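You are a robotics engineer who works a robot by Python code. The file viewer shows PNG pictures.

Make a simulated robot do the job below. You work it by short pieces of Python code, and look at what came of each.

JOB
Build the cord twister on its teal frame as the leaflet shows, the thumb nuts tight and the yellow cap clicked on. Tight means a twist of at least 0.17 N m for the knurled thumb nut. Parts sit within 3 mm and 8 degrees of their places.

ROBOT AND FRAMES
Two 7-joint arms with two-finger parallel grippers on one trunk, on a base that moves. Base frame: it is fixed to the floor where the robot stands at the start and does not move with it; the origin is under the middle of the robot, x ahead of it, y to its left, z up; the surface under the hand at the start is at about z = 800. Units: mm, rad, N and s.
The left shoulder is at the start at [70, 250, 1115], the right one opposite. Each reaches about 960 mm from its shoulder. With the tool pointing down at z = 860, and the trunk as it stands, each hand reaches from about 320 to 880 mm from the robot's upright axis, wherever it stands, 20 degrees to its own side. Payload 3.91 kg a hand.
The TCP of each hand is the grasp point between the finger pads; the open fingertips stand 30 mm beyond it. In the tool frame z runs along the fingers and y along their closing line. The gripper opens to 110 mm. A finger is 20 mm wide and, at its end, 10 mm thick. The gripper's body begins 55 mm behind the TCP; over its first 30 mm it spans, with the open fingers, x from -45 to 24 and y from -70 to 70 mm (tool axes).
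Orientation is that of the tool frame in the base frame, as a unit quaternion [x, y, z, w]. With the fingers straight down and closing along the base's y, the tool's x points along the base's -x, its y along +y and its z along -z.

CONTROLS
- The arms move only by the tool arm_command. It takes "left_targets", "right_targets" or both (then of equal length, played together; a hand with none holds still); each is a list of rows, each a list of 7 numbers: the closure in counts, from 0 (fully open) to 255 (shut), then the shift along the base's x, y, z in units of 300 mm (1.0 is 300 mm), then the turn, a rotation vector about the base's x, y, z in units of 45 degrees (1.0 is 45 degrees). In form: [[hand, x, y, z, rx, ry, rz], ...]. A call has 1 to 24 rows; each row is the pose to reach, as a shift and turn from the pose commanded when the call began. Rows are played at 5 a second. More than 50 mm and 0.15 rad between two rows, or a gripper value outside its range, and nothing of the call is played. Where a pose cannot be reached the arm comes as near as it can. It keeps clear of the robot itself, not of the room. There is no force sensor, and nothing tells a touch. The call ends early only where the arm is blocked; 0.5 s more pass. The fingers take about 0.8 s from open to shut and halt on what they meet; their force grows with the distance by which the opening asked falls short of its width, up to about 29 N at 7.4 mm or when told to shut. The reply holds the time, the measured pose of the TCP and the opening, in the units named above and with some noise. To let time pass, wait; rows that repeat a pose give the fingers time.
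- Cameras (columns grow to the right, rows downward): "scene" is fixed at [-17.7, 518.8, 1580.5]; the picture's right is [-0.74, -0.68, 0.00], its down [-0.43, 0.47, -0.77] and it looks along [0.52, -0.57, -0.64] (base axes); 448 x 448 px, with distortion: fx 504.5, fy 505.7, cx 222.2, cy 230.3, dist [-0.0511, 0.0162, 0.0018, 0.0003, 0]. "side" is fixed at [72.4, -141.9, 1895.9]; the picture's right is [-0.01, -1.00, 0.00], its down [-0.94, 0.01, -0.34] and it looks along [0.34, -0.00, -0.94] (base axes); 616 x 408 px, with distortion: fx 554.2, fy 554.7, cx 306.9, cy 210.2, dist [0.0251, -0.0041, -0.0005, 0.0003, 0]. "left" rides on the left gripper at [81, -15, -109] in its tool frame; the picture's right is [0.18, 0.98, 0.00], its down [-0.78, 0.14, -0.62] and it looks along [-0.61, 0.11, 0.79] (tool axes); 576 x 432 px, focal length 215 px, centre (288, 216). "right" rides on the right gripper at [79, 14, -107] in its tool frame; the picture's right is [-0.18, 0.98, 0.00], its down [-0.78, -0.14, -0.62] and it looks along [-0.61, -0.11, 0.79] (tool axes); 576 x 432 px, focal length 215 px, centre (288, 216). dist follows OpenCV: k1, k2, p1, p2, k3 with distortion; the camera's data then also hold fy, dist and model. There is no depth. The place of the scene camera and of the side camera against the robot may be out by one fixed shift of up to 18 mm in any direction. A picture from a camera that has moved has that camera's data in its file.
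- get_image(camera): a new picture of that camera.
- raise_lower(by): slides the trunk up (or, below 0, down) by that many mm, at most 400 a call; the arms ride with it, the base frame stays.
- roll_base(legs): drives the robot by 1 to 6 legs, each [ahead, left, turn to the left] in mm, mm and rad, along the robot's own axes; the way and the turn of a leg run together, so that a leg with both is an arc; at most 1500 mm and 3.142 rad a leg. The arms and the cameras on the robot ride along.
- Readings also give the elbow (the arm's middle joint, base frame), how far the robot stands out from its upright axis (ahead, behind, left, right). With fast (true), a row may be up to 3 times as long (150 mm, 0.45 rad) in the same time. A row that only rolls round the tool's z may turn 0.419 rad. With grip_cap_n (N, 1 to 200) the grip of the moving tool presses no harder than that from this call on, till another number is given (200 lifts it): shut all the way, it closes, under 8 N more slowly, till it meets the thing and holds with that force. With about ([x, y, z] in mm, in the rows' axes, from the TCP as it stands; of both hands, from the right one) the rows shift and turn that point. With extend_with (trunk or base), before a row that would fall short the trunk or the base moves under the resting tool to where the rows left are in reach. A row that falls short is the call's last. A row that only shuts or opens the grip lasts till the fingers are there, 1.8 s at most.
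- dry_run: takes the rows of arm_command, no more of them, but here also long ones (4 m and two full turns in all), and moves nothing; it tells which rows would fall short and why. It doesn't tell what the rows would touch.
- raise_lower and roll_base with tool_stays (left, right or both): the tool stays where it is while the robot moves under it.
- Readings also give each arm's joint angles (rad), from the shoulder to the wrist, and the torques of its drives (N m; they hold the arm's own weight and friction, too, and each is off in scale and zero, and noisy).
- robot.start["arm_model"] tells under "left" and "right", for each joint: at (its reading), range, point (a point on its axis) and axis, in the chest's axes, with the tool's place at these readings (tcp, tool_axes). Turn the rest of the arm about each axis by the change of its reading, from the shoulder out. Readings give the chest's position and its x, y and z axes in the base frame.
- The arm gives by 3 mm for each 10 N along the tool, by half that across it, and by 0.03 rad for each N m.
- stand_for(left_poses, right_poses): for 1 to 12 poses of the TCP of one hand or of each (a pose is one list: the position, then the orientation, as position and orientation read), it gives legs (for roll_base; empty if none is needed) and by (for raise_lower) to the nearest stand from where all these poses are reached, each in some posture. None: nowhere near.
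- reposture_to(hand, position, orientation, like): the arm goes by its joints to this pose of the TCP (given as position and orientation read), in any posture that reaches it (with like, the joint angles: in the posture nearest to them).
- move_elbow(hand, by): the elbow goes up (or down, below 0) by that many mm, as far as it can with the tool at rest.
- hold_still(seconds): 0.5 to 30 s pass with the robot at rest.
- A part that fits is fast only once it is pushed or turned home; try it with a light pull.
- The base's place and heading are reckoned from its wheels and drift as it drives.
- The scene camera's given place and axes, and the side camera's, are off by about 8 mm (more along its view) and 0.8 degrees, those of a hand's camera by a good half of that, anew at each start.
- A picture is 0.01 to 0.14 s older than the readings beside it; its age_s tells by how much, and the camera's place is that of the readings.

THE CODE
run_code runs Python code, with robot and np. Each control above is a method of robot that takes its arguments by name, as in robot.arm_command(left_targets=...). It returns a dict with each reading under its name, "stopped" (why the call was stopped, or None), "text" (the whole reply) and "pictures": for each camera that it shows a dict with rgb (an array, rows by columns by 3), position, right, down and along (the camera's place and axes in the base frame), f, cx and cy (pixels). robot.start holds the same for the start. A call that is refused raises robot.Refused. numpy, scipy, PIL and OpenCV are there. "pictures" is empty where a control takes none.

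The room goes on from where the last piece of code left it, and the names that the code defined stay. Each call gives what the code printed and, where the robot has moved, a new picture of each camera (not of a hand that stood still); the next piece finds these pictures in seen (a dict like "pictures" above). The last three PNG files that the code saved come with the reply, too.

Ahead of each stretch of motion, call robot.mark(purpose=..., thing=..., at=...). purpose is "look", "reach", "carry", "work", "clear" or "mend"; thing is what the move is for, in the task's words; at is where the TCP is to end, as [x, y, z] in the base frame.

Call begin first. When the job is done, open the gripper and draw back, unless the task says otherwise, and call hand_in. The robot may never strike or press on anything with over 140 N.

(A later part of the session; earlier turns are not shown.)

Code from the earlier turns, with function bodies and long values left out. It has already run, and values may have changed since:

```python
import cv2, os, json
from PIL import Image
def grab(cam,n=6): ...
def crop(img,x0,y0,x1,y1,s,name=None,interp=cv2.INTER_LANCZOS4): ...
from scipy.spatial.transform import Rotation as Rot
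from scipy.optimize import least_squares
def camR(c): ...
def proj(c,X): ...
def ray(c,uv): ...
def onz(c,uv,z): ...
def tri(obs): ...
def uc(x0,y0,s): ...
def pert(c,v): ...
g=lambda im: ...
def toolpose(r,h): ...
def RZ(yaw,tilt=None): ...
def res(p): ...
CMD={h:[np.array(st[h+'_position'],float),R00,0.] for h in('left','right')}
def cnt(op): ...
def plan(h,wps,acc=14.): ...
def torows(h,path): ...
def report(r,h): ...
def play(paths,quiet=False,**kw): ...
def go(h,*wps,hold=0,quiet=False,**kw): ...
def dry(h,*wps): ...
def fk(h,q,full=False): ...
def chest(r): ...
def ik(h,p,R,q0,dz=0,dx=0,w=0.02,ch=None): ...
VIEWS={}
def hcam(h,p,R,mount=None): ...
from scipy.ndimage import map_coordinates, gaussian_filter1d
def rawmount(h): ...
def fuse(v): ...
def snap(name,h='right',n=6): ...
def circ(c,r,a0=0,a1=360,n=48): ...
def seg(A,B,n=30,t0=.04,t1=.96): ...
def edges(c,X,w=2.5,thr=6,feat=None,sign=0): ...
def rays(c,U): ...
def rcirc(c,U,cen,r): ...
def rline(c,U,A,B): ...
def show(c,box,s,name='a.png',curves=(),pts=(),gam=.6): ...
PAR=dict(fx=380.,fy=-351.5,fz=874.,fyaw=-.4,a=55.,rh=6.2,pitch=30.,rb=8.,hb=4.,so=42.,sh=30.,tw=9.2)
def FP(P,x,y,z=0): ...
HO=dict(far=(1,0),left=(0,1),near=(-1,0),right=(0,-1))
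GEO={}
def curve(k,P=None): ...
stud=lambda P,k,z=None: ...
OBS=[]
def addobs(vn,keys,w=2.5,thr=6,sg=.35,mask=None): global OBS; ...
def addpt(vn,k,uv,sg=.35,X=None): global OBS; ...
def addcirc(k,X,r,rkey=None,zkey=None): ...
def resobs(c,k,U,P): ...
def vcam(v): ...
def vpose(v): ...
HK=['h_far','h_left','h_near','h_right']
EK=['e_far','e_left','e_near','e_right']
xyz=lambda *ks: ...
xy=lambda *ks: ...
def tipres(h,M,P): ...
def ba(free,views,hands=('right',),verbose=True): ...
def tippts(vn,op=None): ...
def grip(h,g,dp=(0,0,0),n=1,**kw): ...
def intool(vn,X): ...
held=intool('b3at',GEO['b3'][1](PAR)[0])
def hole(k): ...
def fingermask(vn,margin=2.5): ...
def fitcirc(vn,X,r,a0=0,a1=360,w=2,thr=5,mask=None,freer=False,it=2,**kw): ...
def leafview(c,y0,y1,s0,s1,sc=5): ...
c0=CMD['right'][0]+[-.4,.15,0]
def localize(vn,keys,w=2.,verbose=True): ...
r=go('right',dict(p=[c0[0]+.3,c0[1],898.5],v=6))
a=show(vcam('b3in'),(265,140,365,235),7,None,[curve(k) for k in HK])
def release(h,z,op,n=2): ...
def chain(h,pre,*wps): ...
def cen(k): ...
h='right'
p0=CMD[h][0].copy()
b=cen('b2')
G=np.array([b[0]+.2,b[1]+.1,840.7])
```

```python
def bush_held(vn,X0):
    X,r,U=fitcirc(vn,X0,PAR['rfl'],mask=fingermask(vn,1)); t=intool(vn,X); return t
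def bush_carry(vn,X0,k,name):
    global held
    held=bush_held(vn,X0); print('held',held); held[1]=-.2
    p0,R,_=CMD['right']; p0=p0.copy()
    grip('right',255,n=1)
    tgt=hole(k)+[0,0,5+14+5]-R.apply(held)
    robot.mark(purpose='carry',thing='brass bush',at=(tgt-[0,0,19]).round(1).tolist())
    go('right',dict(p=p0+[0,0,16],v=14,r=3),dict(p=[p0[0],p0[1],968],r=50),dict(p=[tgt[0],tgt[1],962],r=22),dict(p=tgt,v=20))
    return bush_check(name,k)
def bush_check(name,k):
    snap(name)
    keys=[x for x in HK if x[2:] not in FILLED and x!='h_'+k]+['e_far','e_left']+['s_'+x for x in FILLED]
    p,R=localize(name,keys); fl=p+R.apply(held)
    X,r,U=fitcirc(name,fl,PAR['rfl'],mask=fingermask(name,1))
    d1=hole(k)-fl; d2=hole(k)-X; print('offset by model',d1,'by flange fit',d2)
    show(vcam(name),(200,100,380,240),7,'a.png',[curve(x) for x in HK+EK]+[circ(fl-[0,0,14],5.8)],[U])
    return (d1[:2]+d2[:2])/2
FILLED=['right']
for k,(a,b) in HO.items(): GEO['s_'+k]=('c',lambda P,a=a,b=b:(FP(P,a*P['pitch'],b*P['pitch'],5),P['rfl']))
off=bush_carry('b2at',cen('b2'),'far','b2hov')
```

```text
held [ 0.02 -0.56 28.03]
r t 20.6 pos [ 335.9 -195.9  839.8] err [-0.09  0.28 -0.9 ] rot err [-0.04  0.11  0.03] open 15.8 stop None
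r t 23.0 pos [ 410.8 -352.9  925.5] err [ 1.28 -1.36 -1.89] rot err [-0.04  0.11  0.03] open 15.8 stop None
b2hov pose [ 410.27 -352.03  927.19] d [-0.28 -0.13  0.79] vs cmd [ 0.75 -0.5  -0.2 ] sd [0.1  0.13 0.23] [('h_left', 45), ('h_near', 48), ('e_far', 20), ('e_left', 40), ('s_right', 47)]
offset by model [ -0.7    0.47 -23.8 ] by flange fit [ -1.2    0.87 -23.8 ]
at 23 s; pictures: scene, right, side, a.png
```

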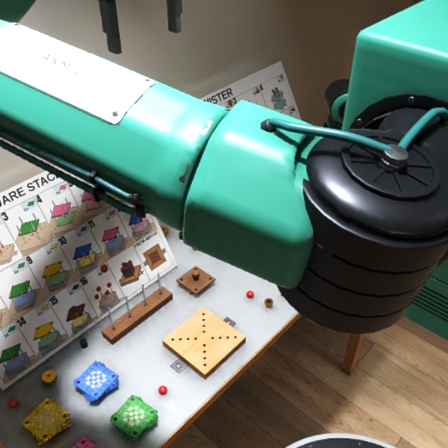

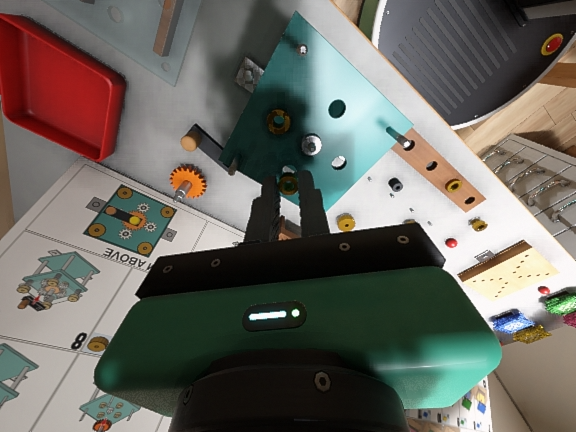

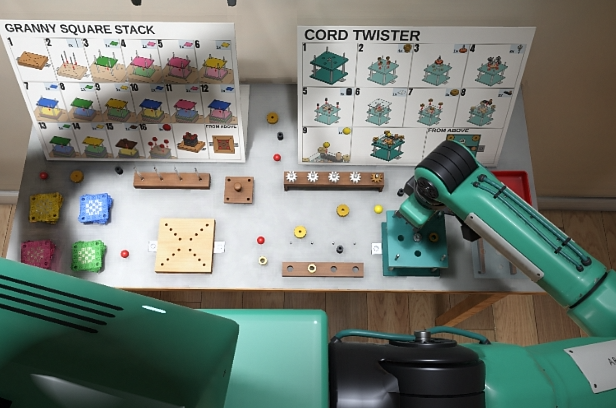

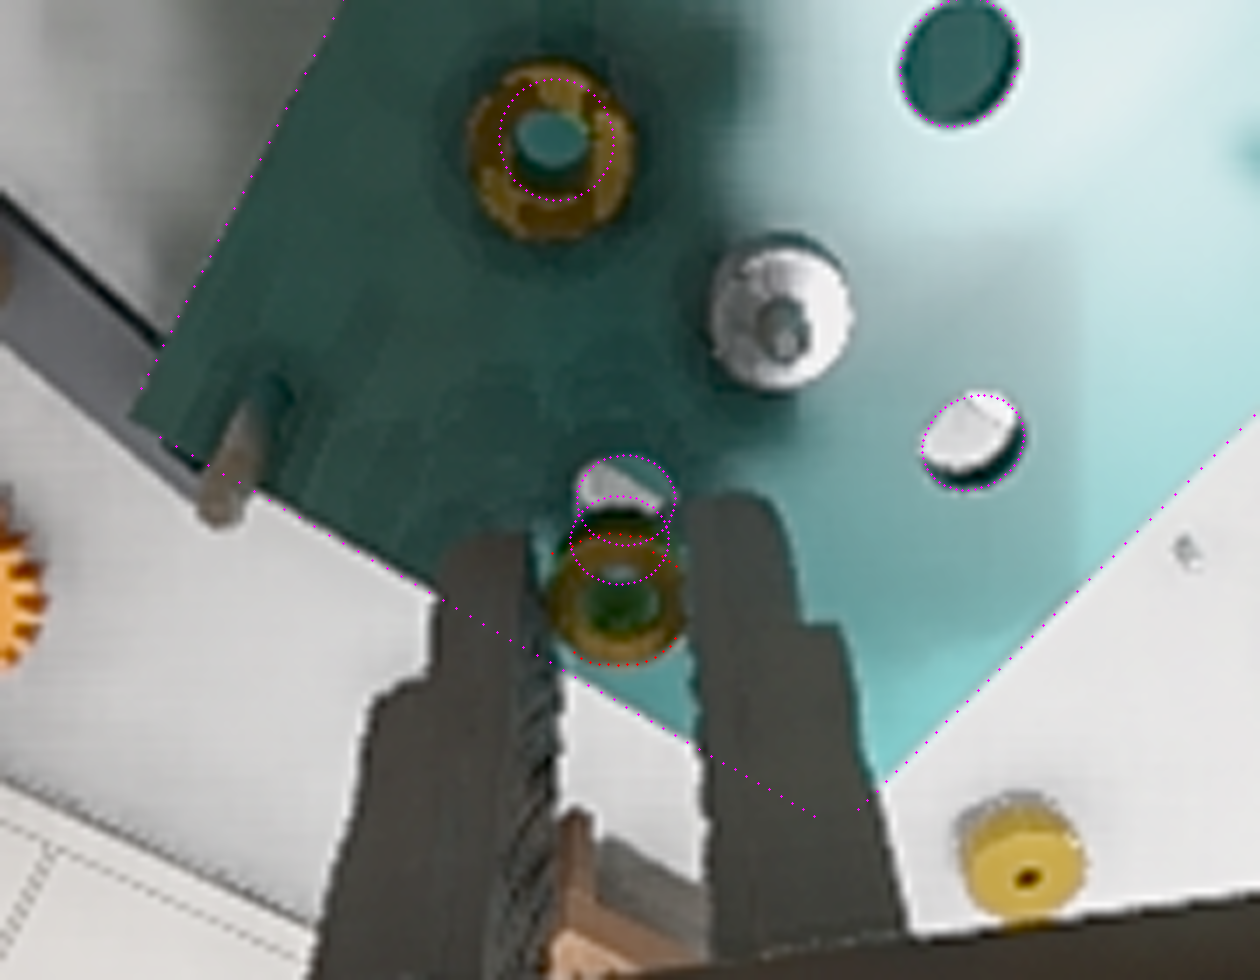

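```python
def bush_insert(off):
    c0=CMD['right'][0]+[off[0],off[1],0]
    r=go('right',dict(p=[c0[0],c0[1],922.5],v=8,r=2),dict(p=[c0[0],c0[1],905.5],v=5))
    z=r['right_position'][2]; print(r['right_joint torques']); return z<909.6
def bush_next(G,name,yaw=None):
    h='right'; p0=CMD[h][0].copy()
    robot.mark(purpose='clear',thing='brass bush',at=[round(p0[0],1),round(p0[1],1),908])
    play({h:release(h,908.2,26,1)},quiet=True)
    robot.mark(purpose='reach',thing='brass bush',at=np.round(G,1).tolist())
    go(h,dict(p=[p0[0],p0[1],955],r=20),dict(p=[G[0],G[1],950],r=50),dict(p=G+[0,0,20],r=3),dict(p=G,v=10))
    snap(name)
if bush_insert([-.75,.5]):
    FILLED.append('far'); b=cen('b1')
    bush_next(np.array([b[0]+.2,b[1]+.1,840.7]),'b1at')
    show(vcam('b1at'),(245,140,345,225),12,'a.png',[tippts('b1at'),curve('b1')])
```

```text
r t 24.3 pos [ 409.7 -351.8  907.6] err [ 0.93 -0.76  2.1 ] rot err [0.   0.   0.03] open 15.8 stop None
[9.31, 10.99, 2.4, 3.29, 0.23, -0.37, 0.27]
r t 27.9 pos [ 336.4 -152.   841.4] err [0.15 0.75 0.7 ] rot err [0.06 0.15 0.03] open 25.2 stop None
at 28 s; pictures: scene, right, side, a.png
```

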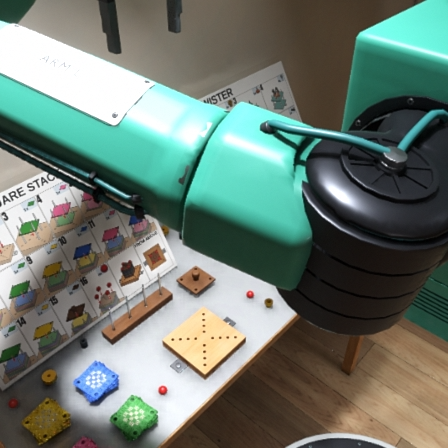

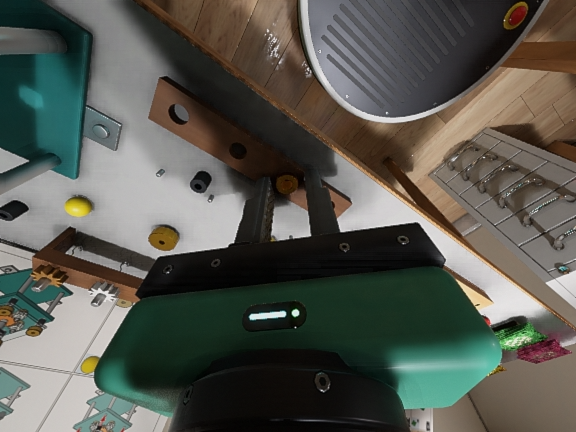

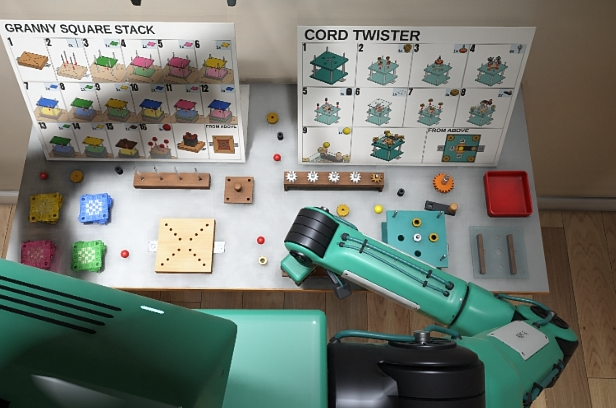

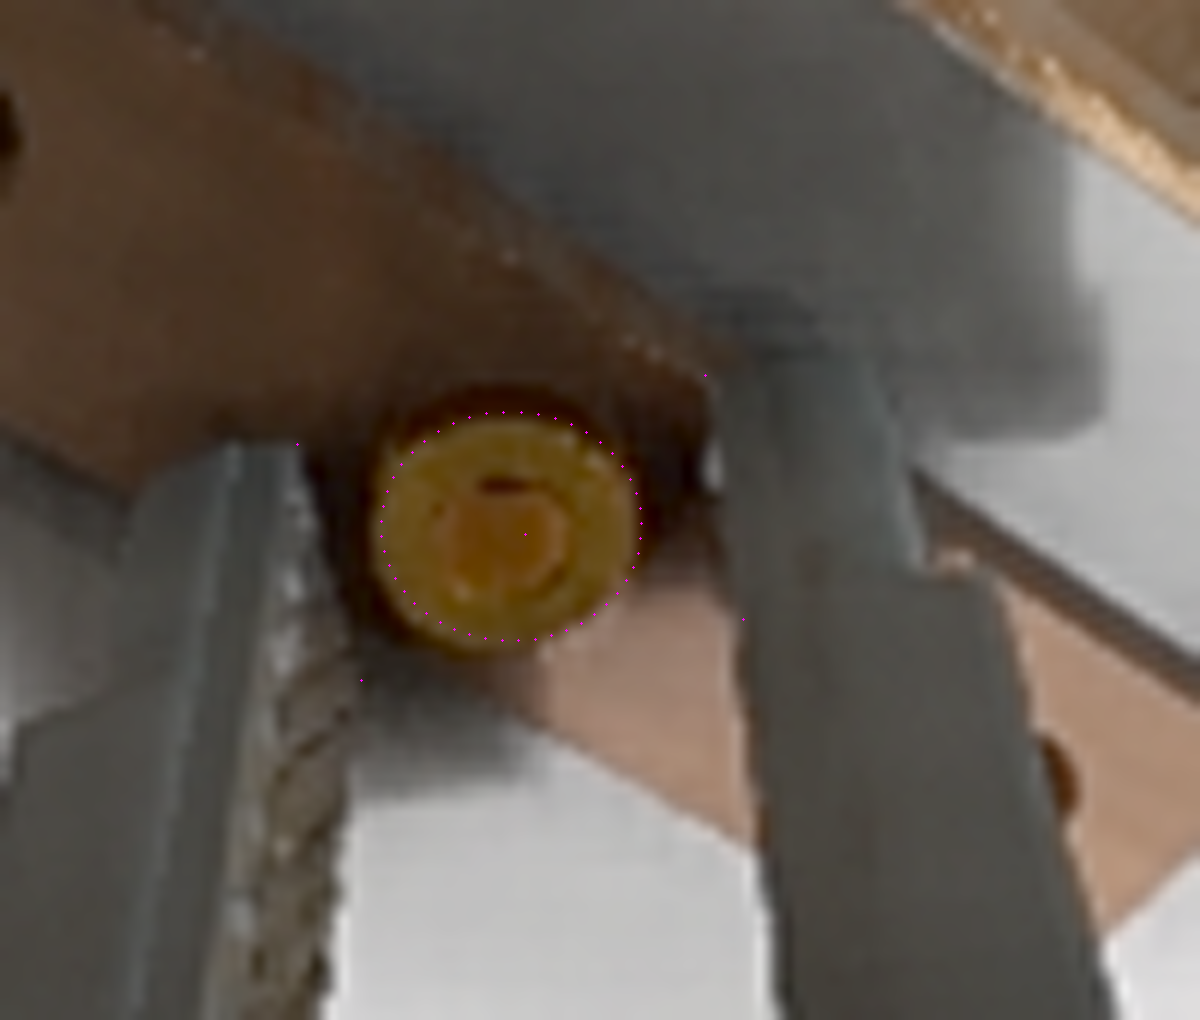

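```python
def tcam(vn):
    v=VIEWS[vn]; c=hcam(v['h'],np.zeros(3),Rot.identity()); c['rgb']=v['rgb']; return c
def bush_carry(vn,zt,k,name,guess=(0,-.5)):
    global held
    held,r,U=fitcirc(tcam(vn),[guess[0],guess[1],zt],PAR['rfl'],mask=fingermask(vn,1)); print('held',held)
    R=CMD['right'][1]; dp=R.apply([0,held[1]+.3,0]); held[1]=-.3
    grip('right',255,dp=dp,n=3,quiet=True); p0=CMD['right'][0].copy()
    tgt=hole(k)+[0,0,5+14+5]-R.apply(held)+[-.5,.4,0]
    robot.mark(purpose='carry',thing='brass bush',at=(tgt-[0,0,19]).round(1).tolist())
    go('right',dict(p=p0+[0,0,16],v=14,r=3),dict(p=[p0[0],p0[1],968],r=55),dict(p=[tgt[0],tgt[1],962],r=22),dict(p=tgt,v=20))
    return bush_check(name,k)
off=bush_carry('b1at',27.8,'near','b1hov',(.5,-1.3))
```

```text
held [ 1.41 -1.27 27.8 ]
r t 31.5 pos [ 350.1 -349.6  927.6] err [0.17 0.03 0.44] rot err [-0.11 -0.04  0.03] open 15.6 stop None
b1hov pose [ 349.89 -349.72  928.  ] d [-0.21 -0.2  -0.4 ] vs cmd [-0.03 -0.09  0.84] sd [0.24 0.16 0.29] [('h_left', 27), ('e_far', 21), ('e_left', 9), ('s_right', 42)]
offset by model [  0.51  -0.27 -24.84] by flange fit [ -0.06   0.16 -24.84]
at 32 s; pictures: scene, right, side, a.png
```

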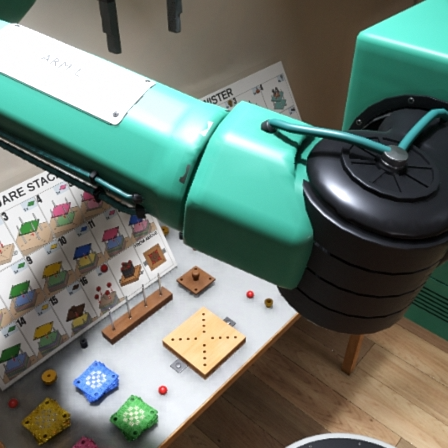

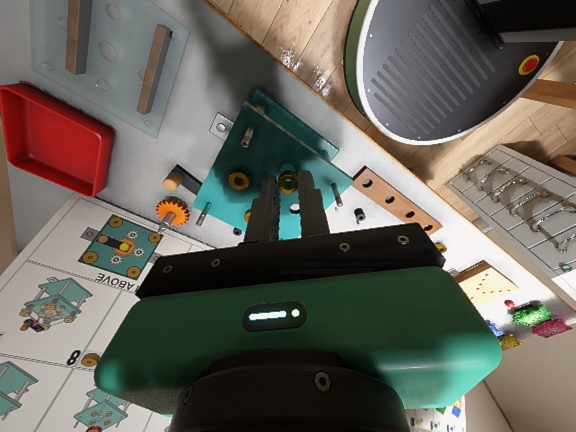

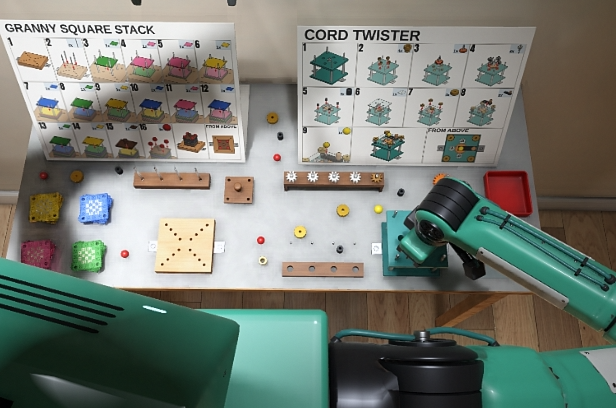

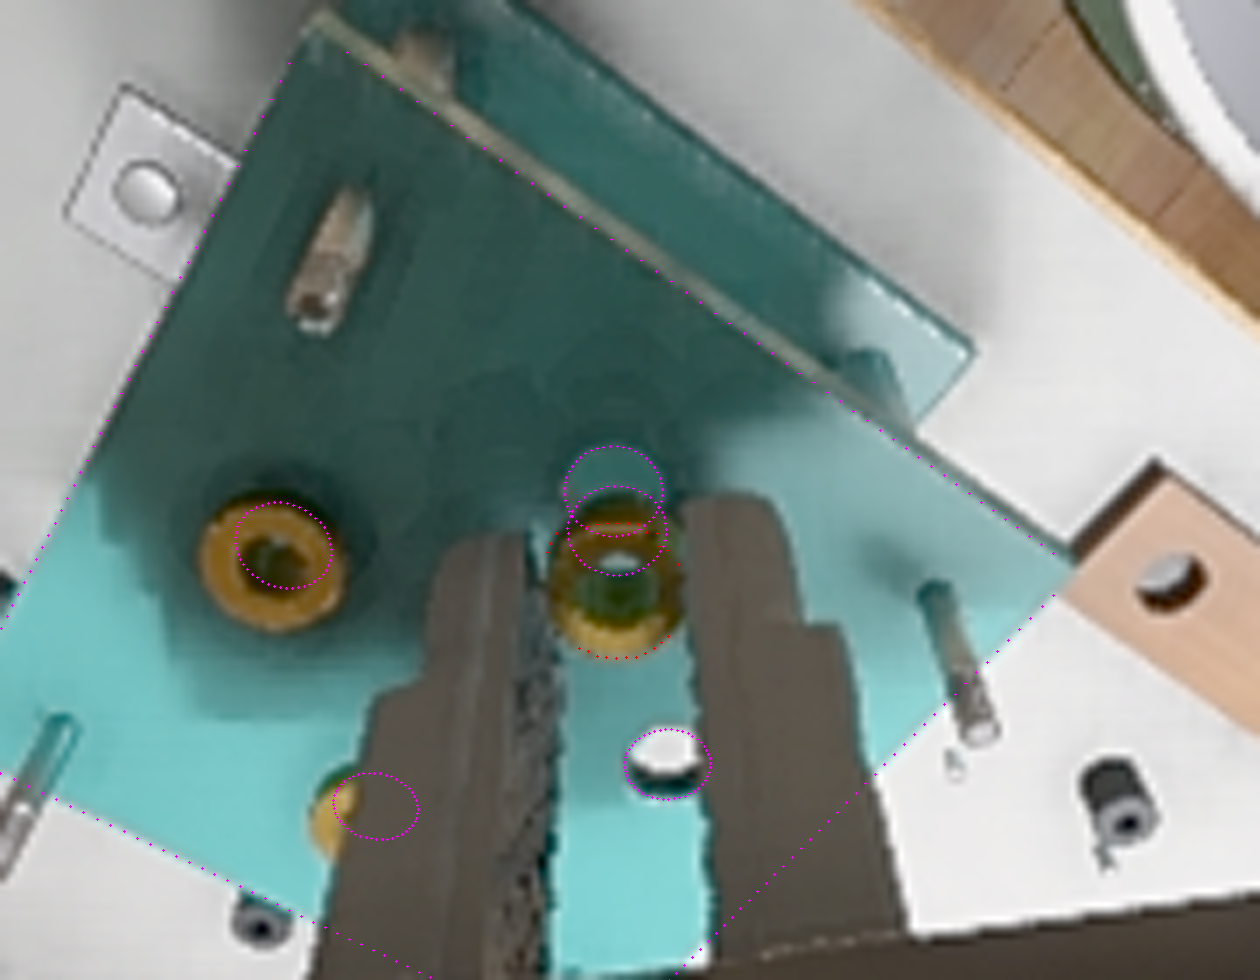

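```python
X0=np.array([351.5,-55.5,810.7]); ims=[]
for vn in('w0','b3hov','b2hov','b3in'):
    c=vcam(vn); u=proj(c,X0)[0]
    X,r,U=fitcirc(vn,X0,PAR['rfl'],w=1.5); print(vn,X)
    ims.append(show(c,(u[0]-15,u[1]-15,u[0]+15,u[1]+15),12,None,[circ(X0,PAR['rfl'])],[U]))
Image.fromarray(np.hstack(ims)).save('a.png')
```

```text
w0 [351.68 -55.16 810.7 ]
b3hov [351.31 -55.55 810.7 ]
b2hov [351.86 -55.03 810.7 ]
b3in [352.52 -55.44 810.7 ]
at 32 s; pictures: a.png
```

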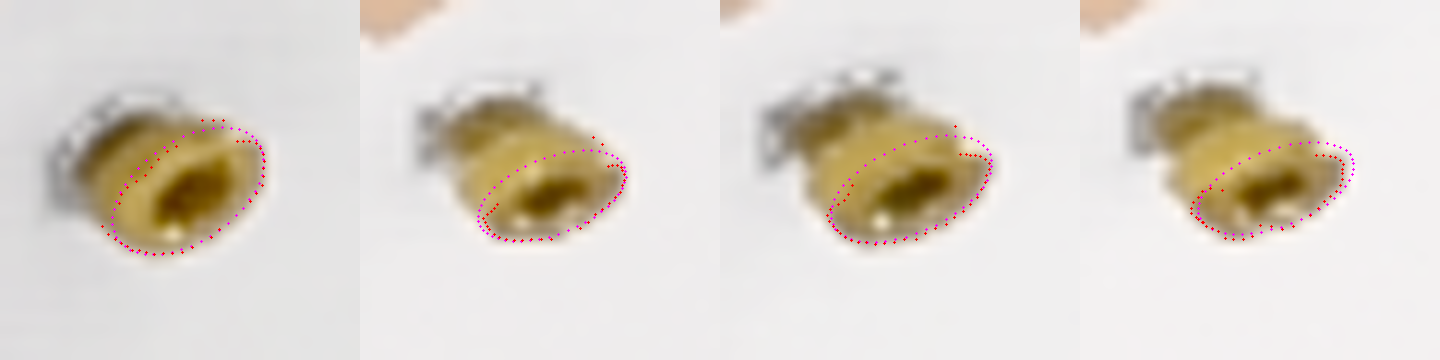

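```python
if bush_insert([.25,-.1]):
    FILLED.append('near')
    bush_next(np.array([351.7,-55.5,838.5]),'b0at')
    addcirc('b0',X0,8.5,'rfl')
    show(vcam('b0at'),(245,140,345,225),12,'a.png',[tippts('b0at'),curve('b0')])
```

```text
r t 32.7 pos [ 351.5 -349.5  909.2] err [1.32 0.23 3.7 ] rot err [-0.11 -0.04  0.03] open 15.6 stop None
[8.62, 11.7, 2.58, 2.72, 0.06, 0.18, 0.17]
r t 36.7 pos [352.  -54.1 839.4] err [0.3 1.4 0.9] rot err [-0.15  0.06  0.03] open 25.7 stop None
at 37 s; pictures: scene, right, side, a.png
```

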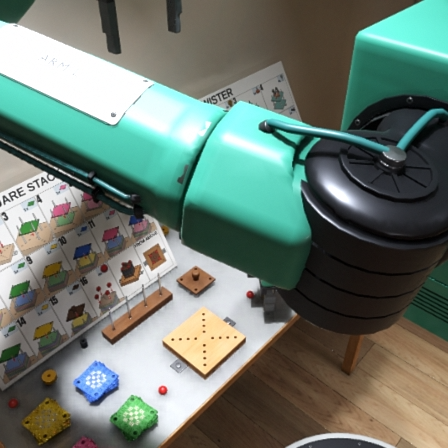

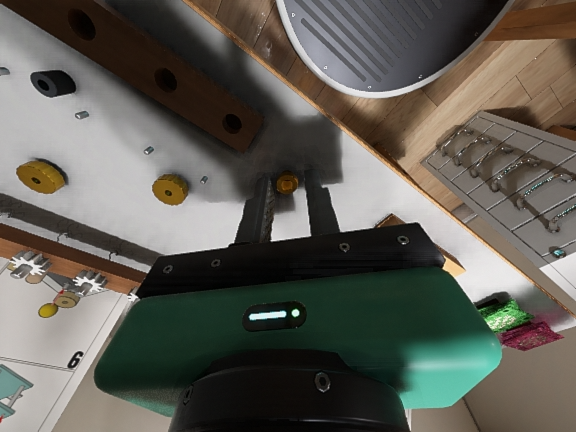

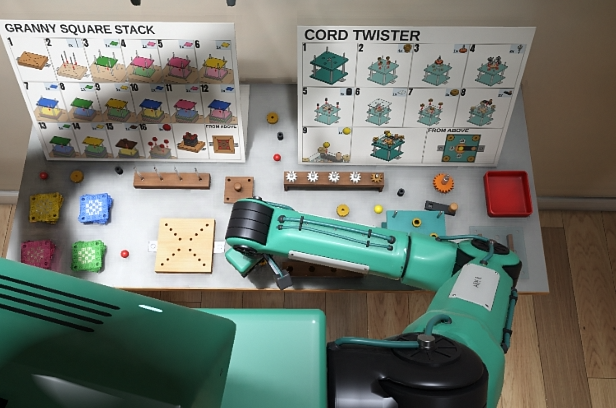

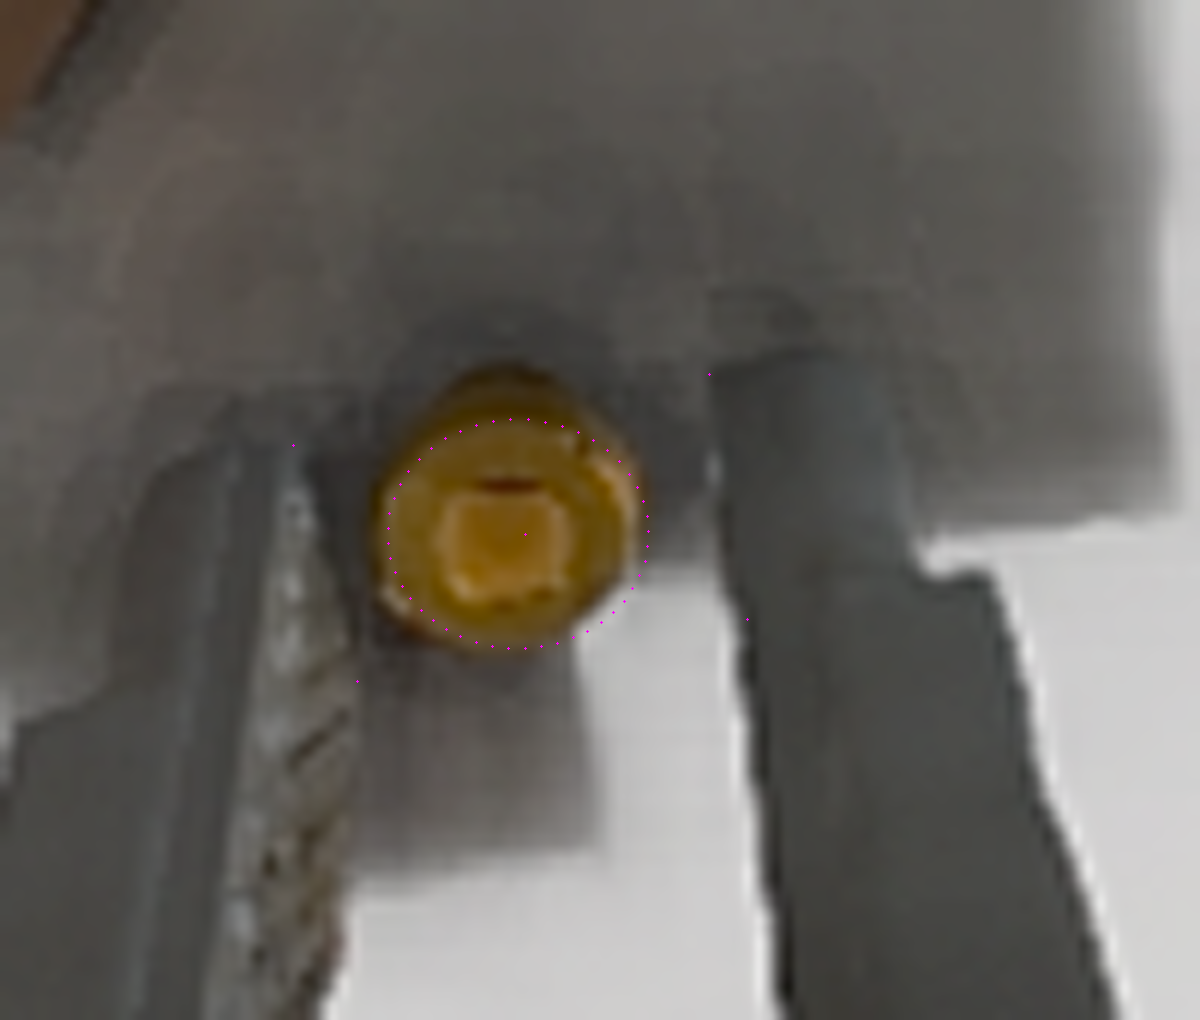

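```python
off=bush_carry('b0at',28.0,'left','b0hov',(1,-1))
```

```text
held [ 1.12 -1.76 28.  ]
r t 40.3 pos [ 380.8 -320.   927.2] err [ 0.86  0.06 -0.16] rot err [-0.09  0.21  0.03] open 15.6 stop None
b0hov pose [ 379.85 -320.73  927.98] d [-0.44 -0.68 -0.1 ] vs cmd [-0.09 -0.67  0.61] sd [0.14 0.09 0.24] [('e_far', 31), ('e_left', 28), ('s_right', 47), ('s_far', 48), ('s_near', 47)]
offset by model [  0.63   0.3  -24.61] by flange fit [  0.5    0.53 -24.61]
at 40 s; pictures: scene, right, side, a.png
```

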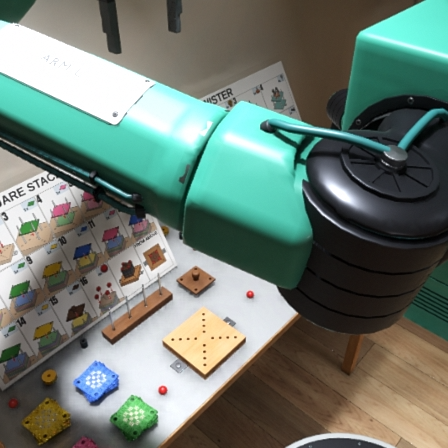

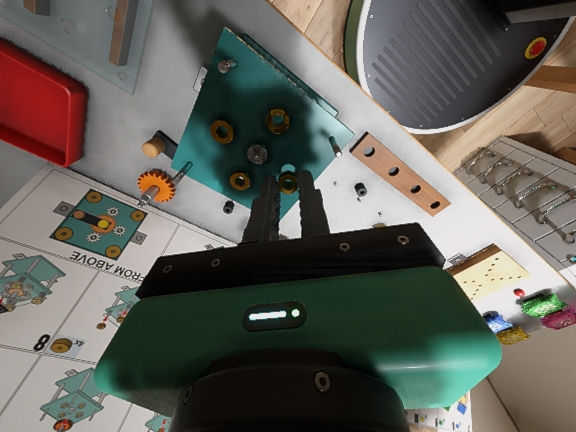

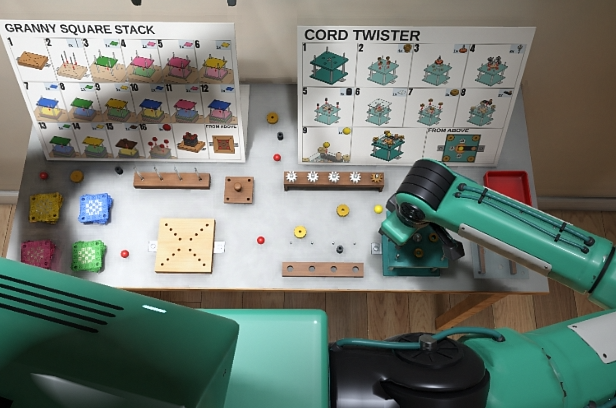

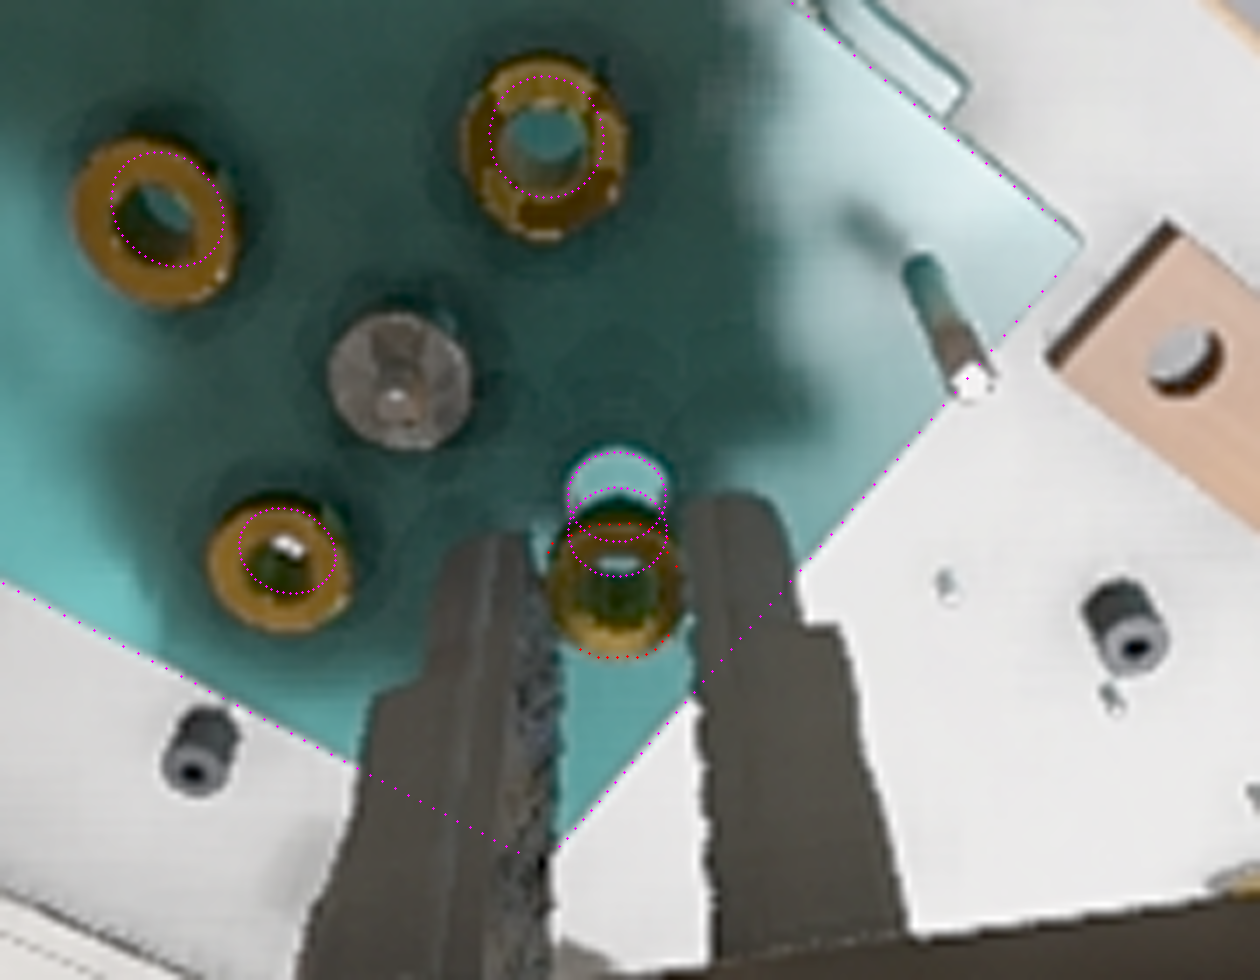

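```python
ok=bush_insert([.35,.25]); print(ok)
snap('b0in'); FILLED.append('left')
localize('b0in',['e_far','e_left','s_right','s_far','s_near'])
X0=np.array([518.5,-427,811]); ims=[]
for vn in('b3hov','b3in','b2hov','b1hov','b0hov','b0in'):
    c=vcam(vn); u=proj(c,X0+[0,0,12])[0]
    ims.append(show(c,(round(u[0])-28,round(u[1])-28,round(u[0])+28,round(u[1])+28),9,None,[circ(X0,22,n=24)],gam=.8))
Image.fromarray(np.vstack([np.hstack(ims[:3]),np.hstack(ims[3:])])).save('a.png')
```

```text
r t 41.6 pos [ 379.9 -319.8  908.8] err [-0.39  0.01  3.3 ] rot err [-0.21 -0.09  0.03] open 15.6 stop None
[10.4, 8.93, 2.29, 3.37, 0.18, 0.2, 0.29]
True
b0in pose [ 380.22 -320.5   909.23] d [-0.21 -0.1  -0.05] vs cmd [-0.08 -0.69  3.73] sd [0.13 0.08 0.21] [('e_far', 31), ('e_left', 24), ('s_right', 48), ('s_far', 44), ('s_near', 45)]
at 42 s; pictures: scene, right, side, a.png
```

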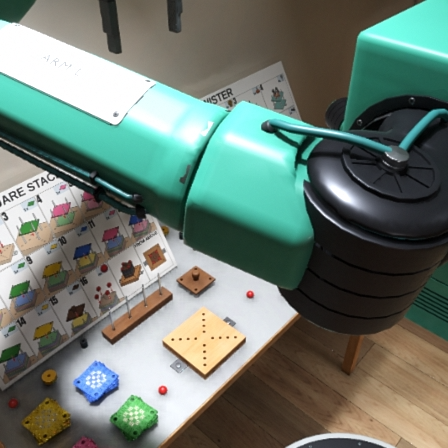

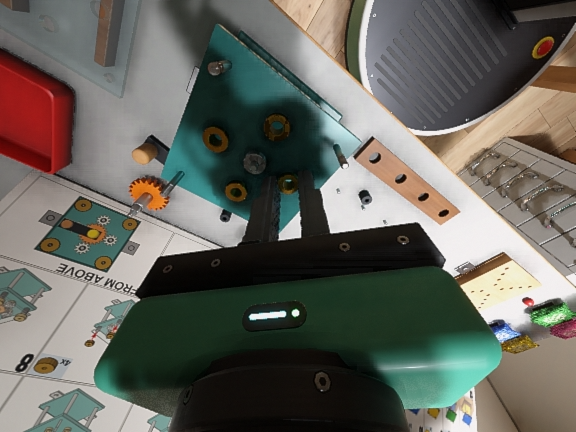

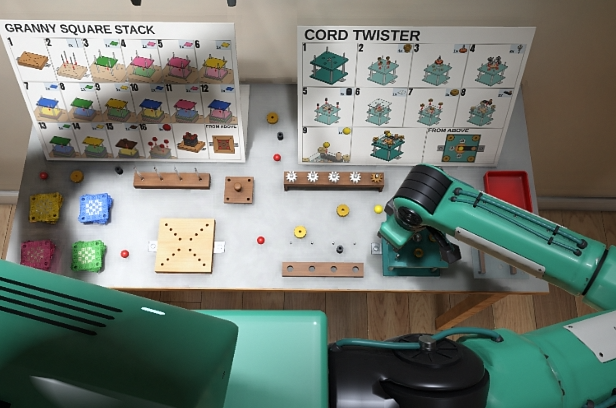

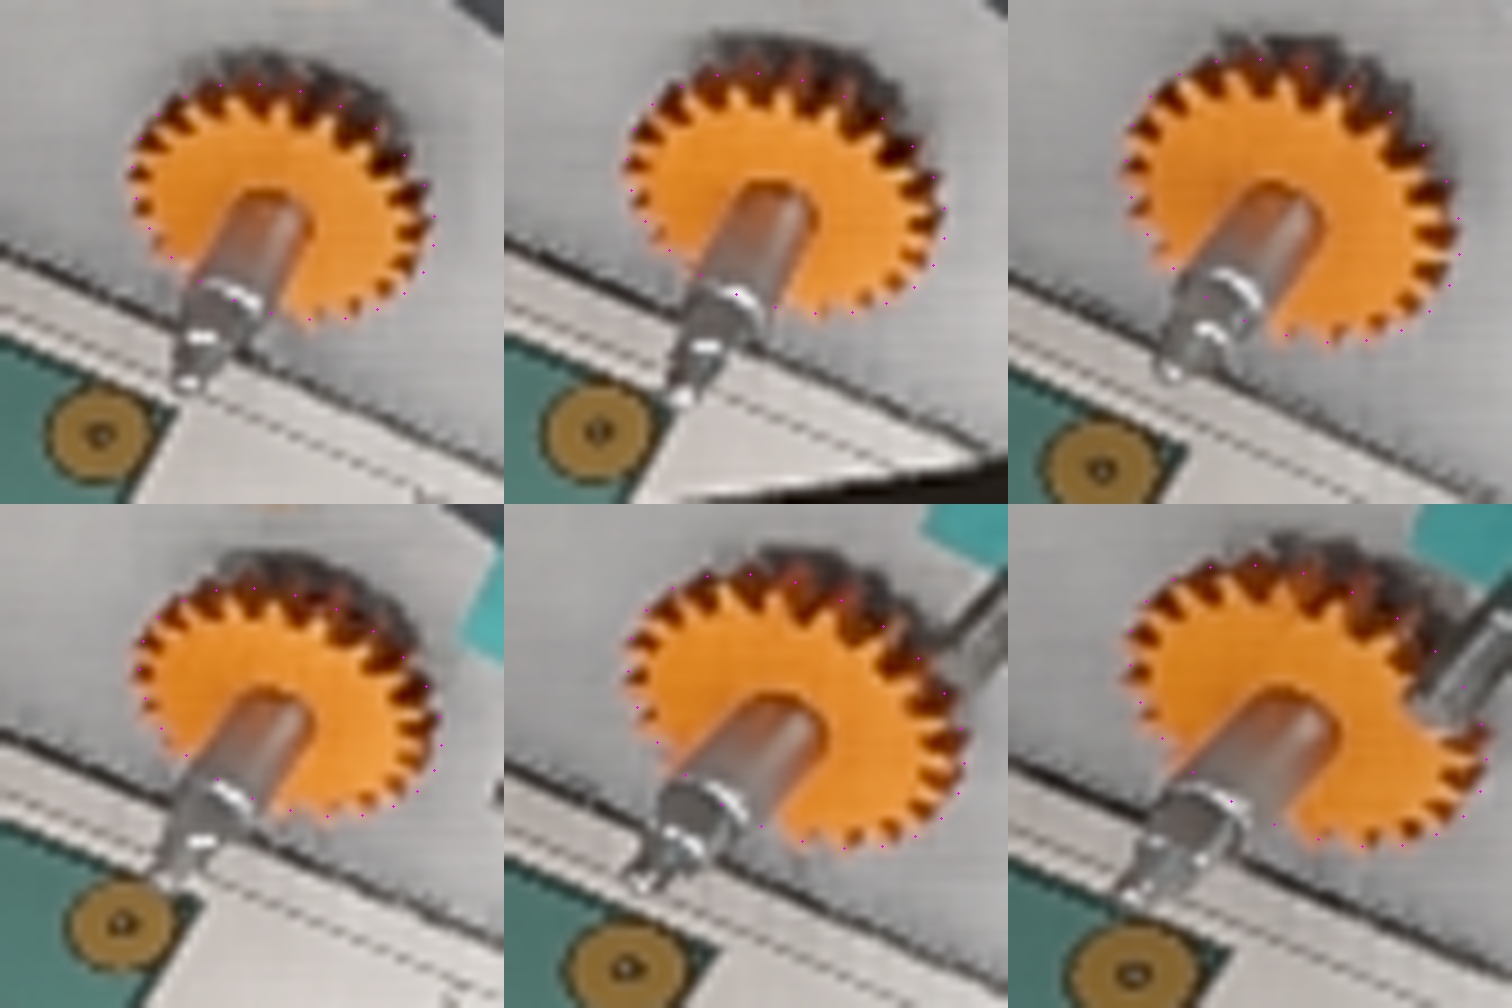

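```python
h='right'; p0=CMD[h][0].copy()
robot.mark(purpose='clear',thing='brass bush',at=[round(p0[0],1),round(p0[1],1),909])
play({h:release(h,909,26,1)},quiet=True)
robot.mark(purpose='reach',thing='orange gear',at=[519,-427,848])
go(h,dict(p=[p0[0],p0[1],958],r=18),dict(p=[519,-427,952],R=RZ(0),g=cnt(36),r=40),dict(p=[519,-427,890],v=25))
v=snap('sunpre')
show(vcam('sunpre'),(245,135,335,215),14,'a.png',[circ([519,-427,812],22,n=24)],gam=.8)
```

```text
r t 45.0 pos [ 518.9 -428.2  889.3] err [-0.1 -1.2 -0.7] rot err [0.23 0.   0.11] open 35.9 stop None
at 45 s; pictures: scene, right, side, a.png
```

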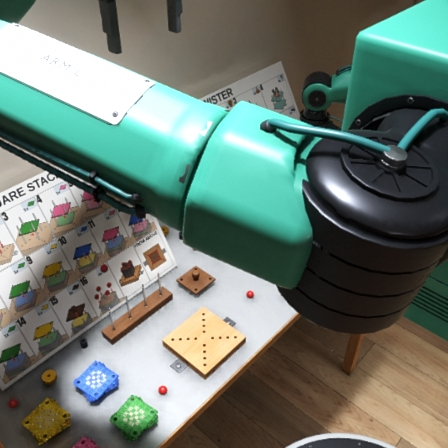

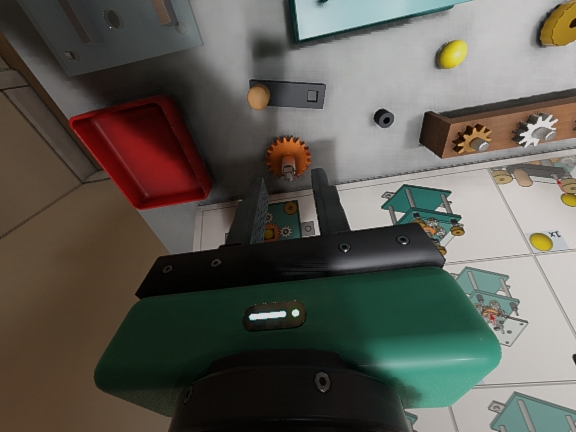

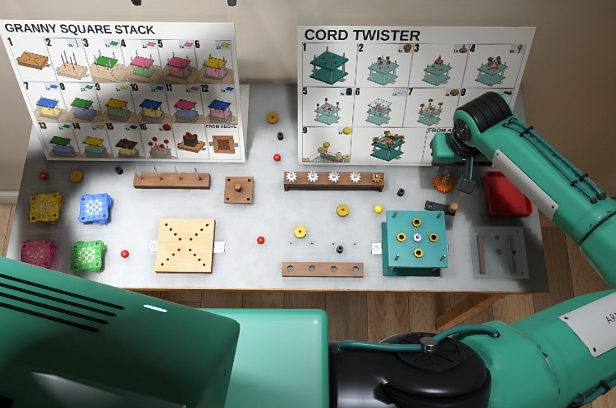

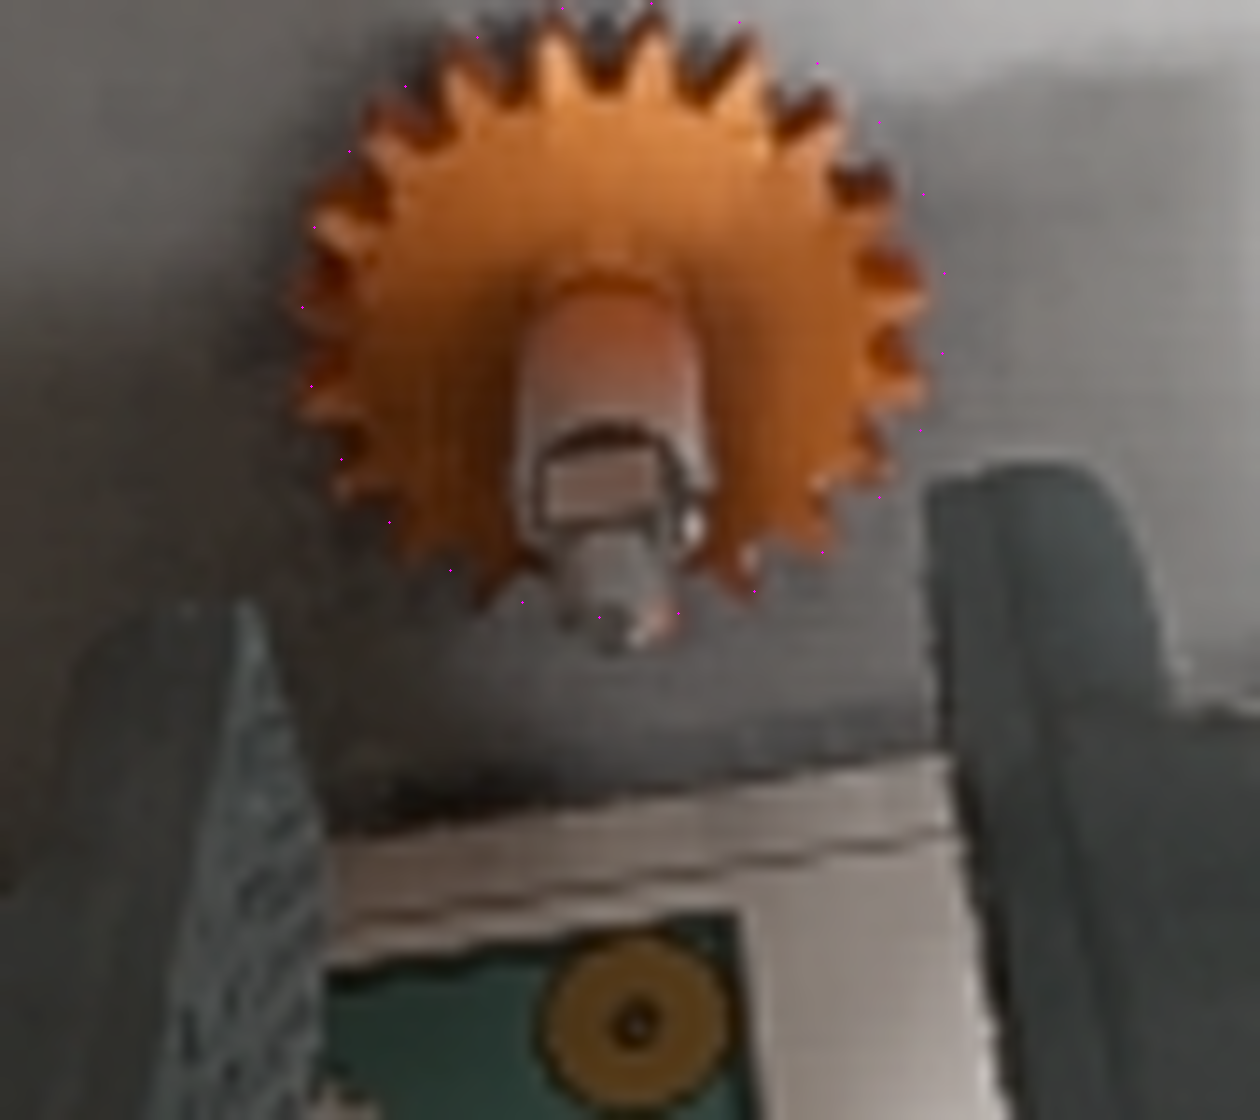

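```python
from scipy.optimize import minimize
def rect(c,X,half,s=12,gam=.8,z=None):
    # top view, x up, y left
    a=np.arange(-half,half,1/s)+.5/s; yy,xx=np.meshgrid(-a,-a)
    u=proj(c,np.c_[X[0]+xx.ravel(),X[1]+yy.ravel(),np.full(xx.size,X[2])]).reshape(*xx.shape,2).astype(np.float32)
    return cv2.remap((255*(c['rgb']/255.)**gam).astype(np.uint8),u[...,0],u[...,1],cv2.INTER_CUBIC)
def drawon(im,X,half,s,pts,col=(255,0,255)):
    for p in np.atleast_2d(pts): cv2.circle(im,(int(round((half-(p[1]-X[1]))*s-.5)),int(round((half-(p[0]-X[0]))*s-.5))),1,col,-1)
    return im
def gearmask(r,th,N,rr,rt,wr,wt,blur=.45):
    d=np.abs(((th*N/(2*np.pi)+.5)%1-.5))*2*np.pi/N*r
    hw=wr+(wt-wr)*(r-rr)/(rt-rr)
    sd=np.maximum(rr-r,np.minimum(hw-d,rt-r)); return 1/(1+np.exp(-sd/blur*1.7))
SUN=dict(N=20,rr=17.6,rt=21.8,wr=1.9,wt=.6); PIN=dict(N=10,rr=7.5,rt=11.8,wr=1.7,wt=.5)
def gearoutline(X,ph,G):
    N=G['N']; out=[]
    for i in range(N):
        a=np.radians(ph)+2*np.pi*i/N; e=np.array([np.cos(a),np.sin(a),0]); t=np.array([-np.sin(a),np.cos(a),0])
        for f in np.linspace(0,1,6):
            for s_ in(-1,1): out.append(np.array(X)+e*(G['rr']+f*(G['rt']-G['rr']))+s_*t*(G['wr']+f*(G['wt']-G['wr'])))
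    return np.array(out)
def gearscore(c,F,X,ph,G,arc=None,mask=None):
    r,th=np.meshgrid(np.linspace(G['rr']-2,G['rt']+1.5,14),np.radians(np.arange(0,360,360/G['N']/12)))
    r=r.ravel();th=th.ravel()
    if arc is not None:
        k=((np.degrees(th)-arc[0])%360)<(arc[1]-arc[0]); r,th=r[k],th[k]
    u=proj(c,np.c_[X[0]+r*np.cos(th),X[1]+r*np.sin(th),np.full(len(r),X[2])]); m=gearmask(r,th-np.radians(ph),**G)
    if mask is not None: k=mask(u); u,m=u[k],m[k]
    f=map_coordinates(F,u[:,::-1].T,order=1); return np.corrcoef(f,m)[0,1]
def orangefeat(im):
    im=im.astype(np.float32); f=np.clip(im[...,0]-im[...,2],0,None)**.7*im[...,1]**.4
    return f/(cv2.GaussianBlur(cv2.dilate(f,np.ones((7,7))),(0,0),3)+30)
def gearfit(views,X,G,feat,freez=False,ph0=None,arc=None,mask=None,fixxy=False):
    cs=[vcam(v) if isinstance(v,str) else v for v in views]; Fs=[feat(c['rgb']) for c in cs]; X=np.array(X,float)
    sc=lambda X,ph:np.mean([gearscore(c,F,X,ph,G,arc,mask) for c,F in zip(cs,Fs)])
    if ph0 is None:
        phs=np.arange(0,360/G['N'],360/G['N']/12); ph0=phs[np.argmax([sc(X,p) for p in phs])]
    x0=np.r_[ph0,0,0,0][:(1 if fixxy else 4 if freez else 3)]
    full=lambda x:np.r_[x,np.zeros(4-len(x))]
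    s=minimize(lambda x:-sc(X+full(x)[1:],x[0]),x0,method='Nelder-Mead',options=dict(initial_simplex=np.vstack([x0,x0+np.diag([2,.7,.7,1][:len(x0)])]),xatol=.01,fatol=1e-5))
    return X+full(s.x)[1:],s.x[0],-s.fun
localize('sunpre',['e_far'],w=2.5)
X,ph,sc_=gearfit(['sunpre','b3hov','b2hov','b1hov','b0hov','b3in','r0'],[519,-427.5,812],SUN,orangefeat,freez=True); print(X,ph,sc_)
for vn in['sunpre','b2hov','b0hov','r0']: print(vn,gearfit([vn],X,SUN,orangefeat))
sunX,sunph=X,ph
ims=[drawon(rect(vcam(vn),X,27,12),X,27,12,gearoutline(X,ph,SUN)) for vn in('sunpre','b2hov')]
Image.fromarray(np.hstack(ims)).save('a.png')
ims=[]
for vn in('sunpre','b2hov','b3pre'):
    c=vcam(vn); u=proj(c,X+[0,0,22])[0]; w=22 if vn!='b3pre' else 33
    cs=[circ(X,6,n=24),circ(X+[0,0,22],6,n=24),circ(X+[0,0,38],2,n=12)]+[X+[[a*3.5,b*3.5,30] for a in(-1,1) for b in(-1,1)]]
    ims.append(cv2.resize(show(c,(round(u[0])-w,round(u[1])-w,round(u[0])+w,round(u[1])+w),12,None,cs,gam=.7),(528,528)))
Image.fromarray(np.hstack(ims)).save('b.png')
```

```text
sunpre pose [ 519.05 -428.25  890.12] d [-0.61  0.    0.01] vs cmd [ 0.05 -1.25  0.12] sd [0.07 0.55 0.55] [('e_far', 33)]
[ 518.92 -427.59  813.48] -0.3106266717323054 0.7492831886619644
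sunpre (array([ 519.01, -427.86,  813.48]), np.float64(-0.33020674525149396), np.float64(0.8070596467129955))
b2hov (array([ 519.08, -427.46,  813.48]), np.float64(-0.3038880515739718), np.float64(0.7481504385939112))
b0hov (array([ 518.56, -427.24,  813.48]), np.float64(17.508103628786536), np.float64(0.7270312016115792))
r0 (array([ 519.06, -427.82,  813.48]), np.float64(-0.16364249471495923), np.float64(0.7895060258595031))
at 45 s; pictures: a.png, b.png
```

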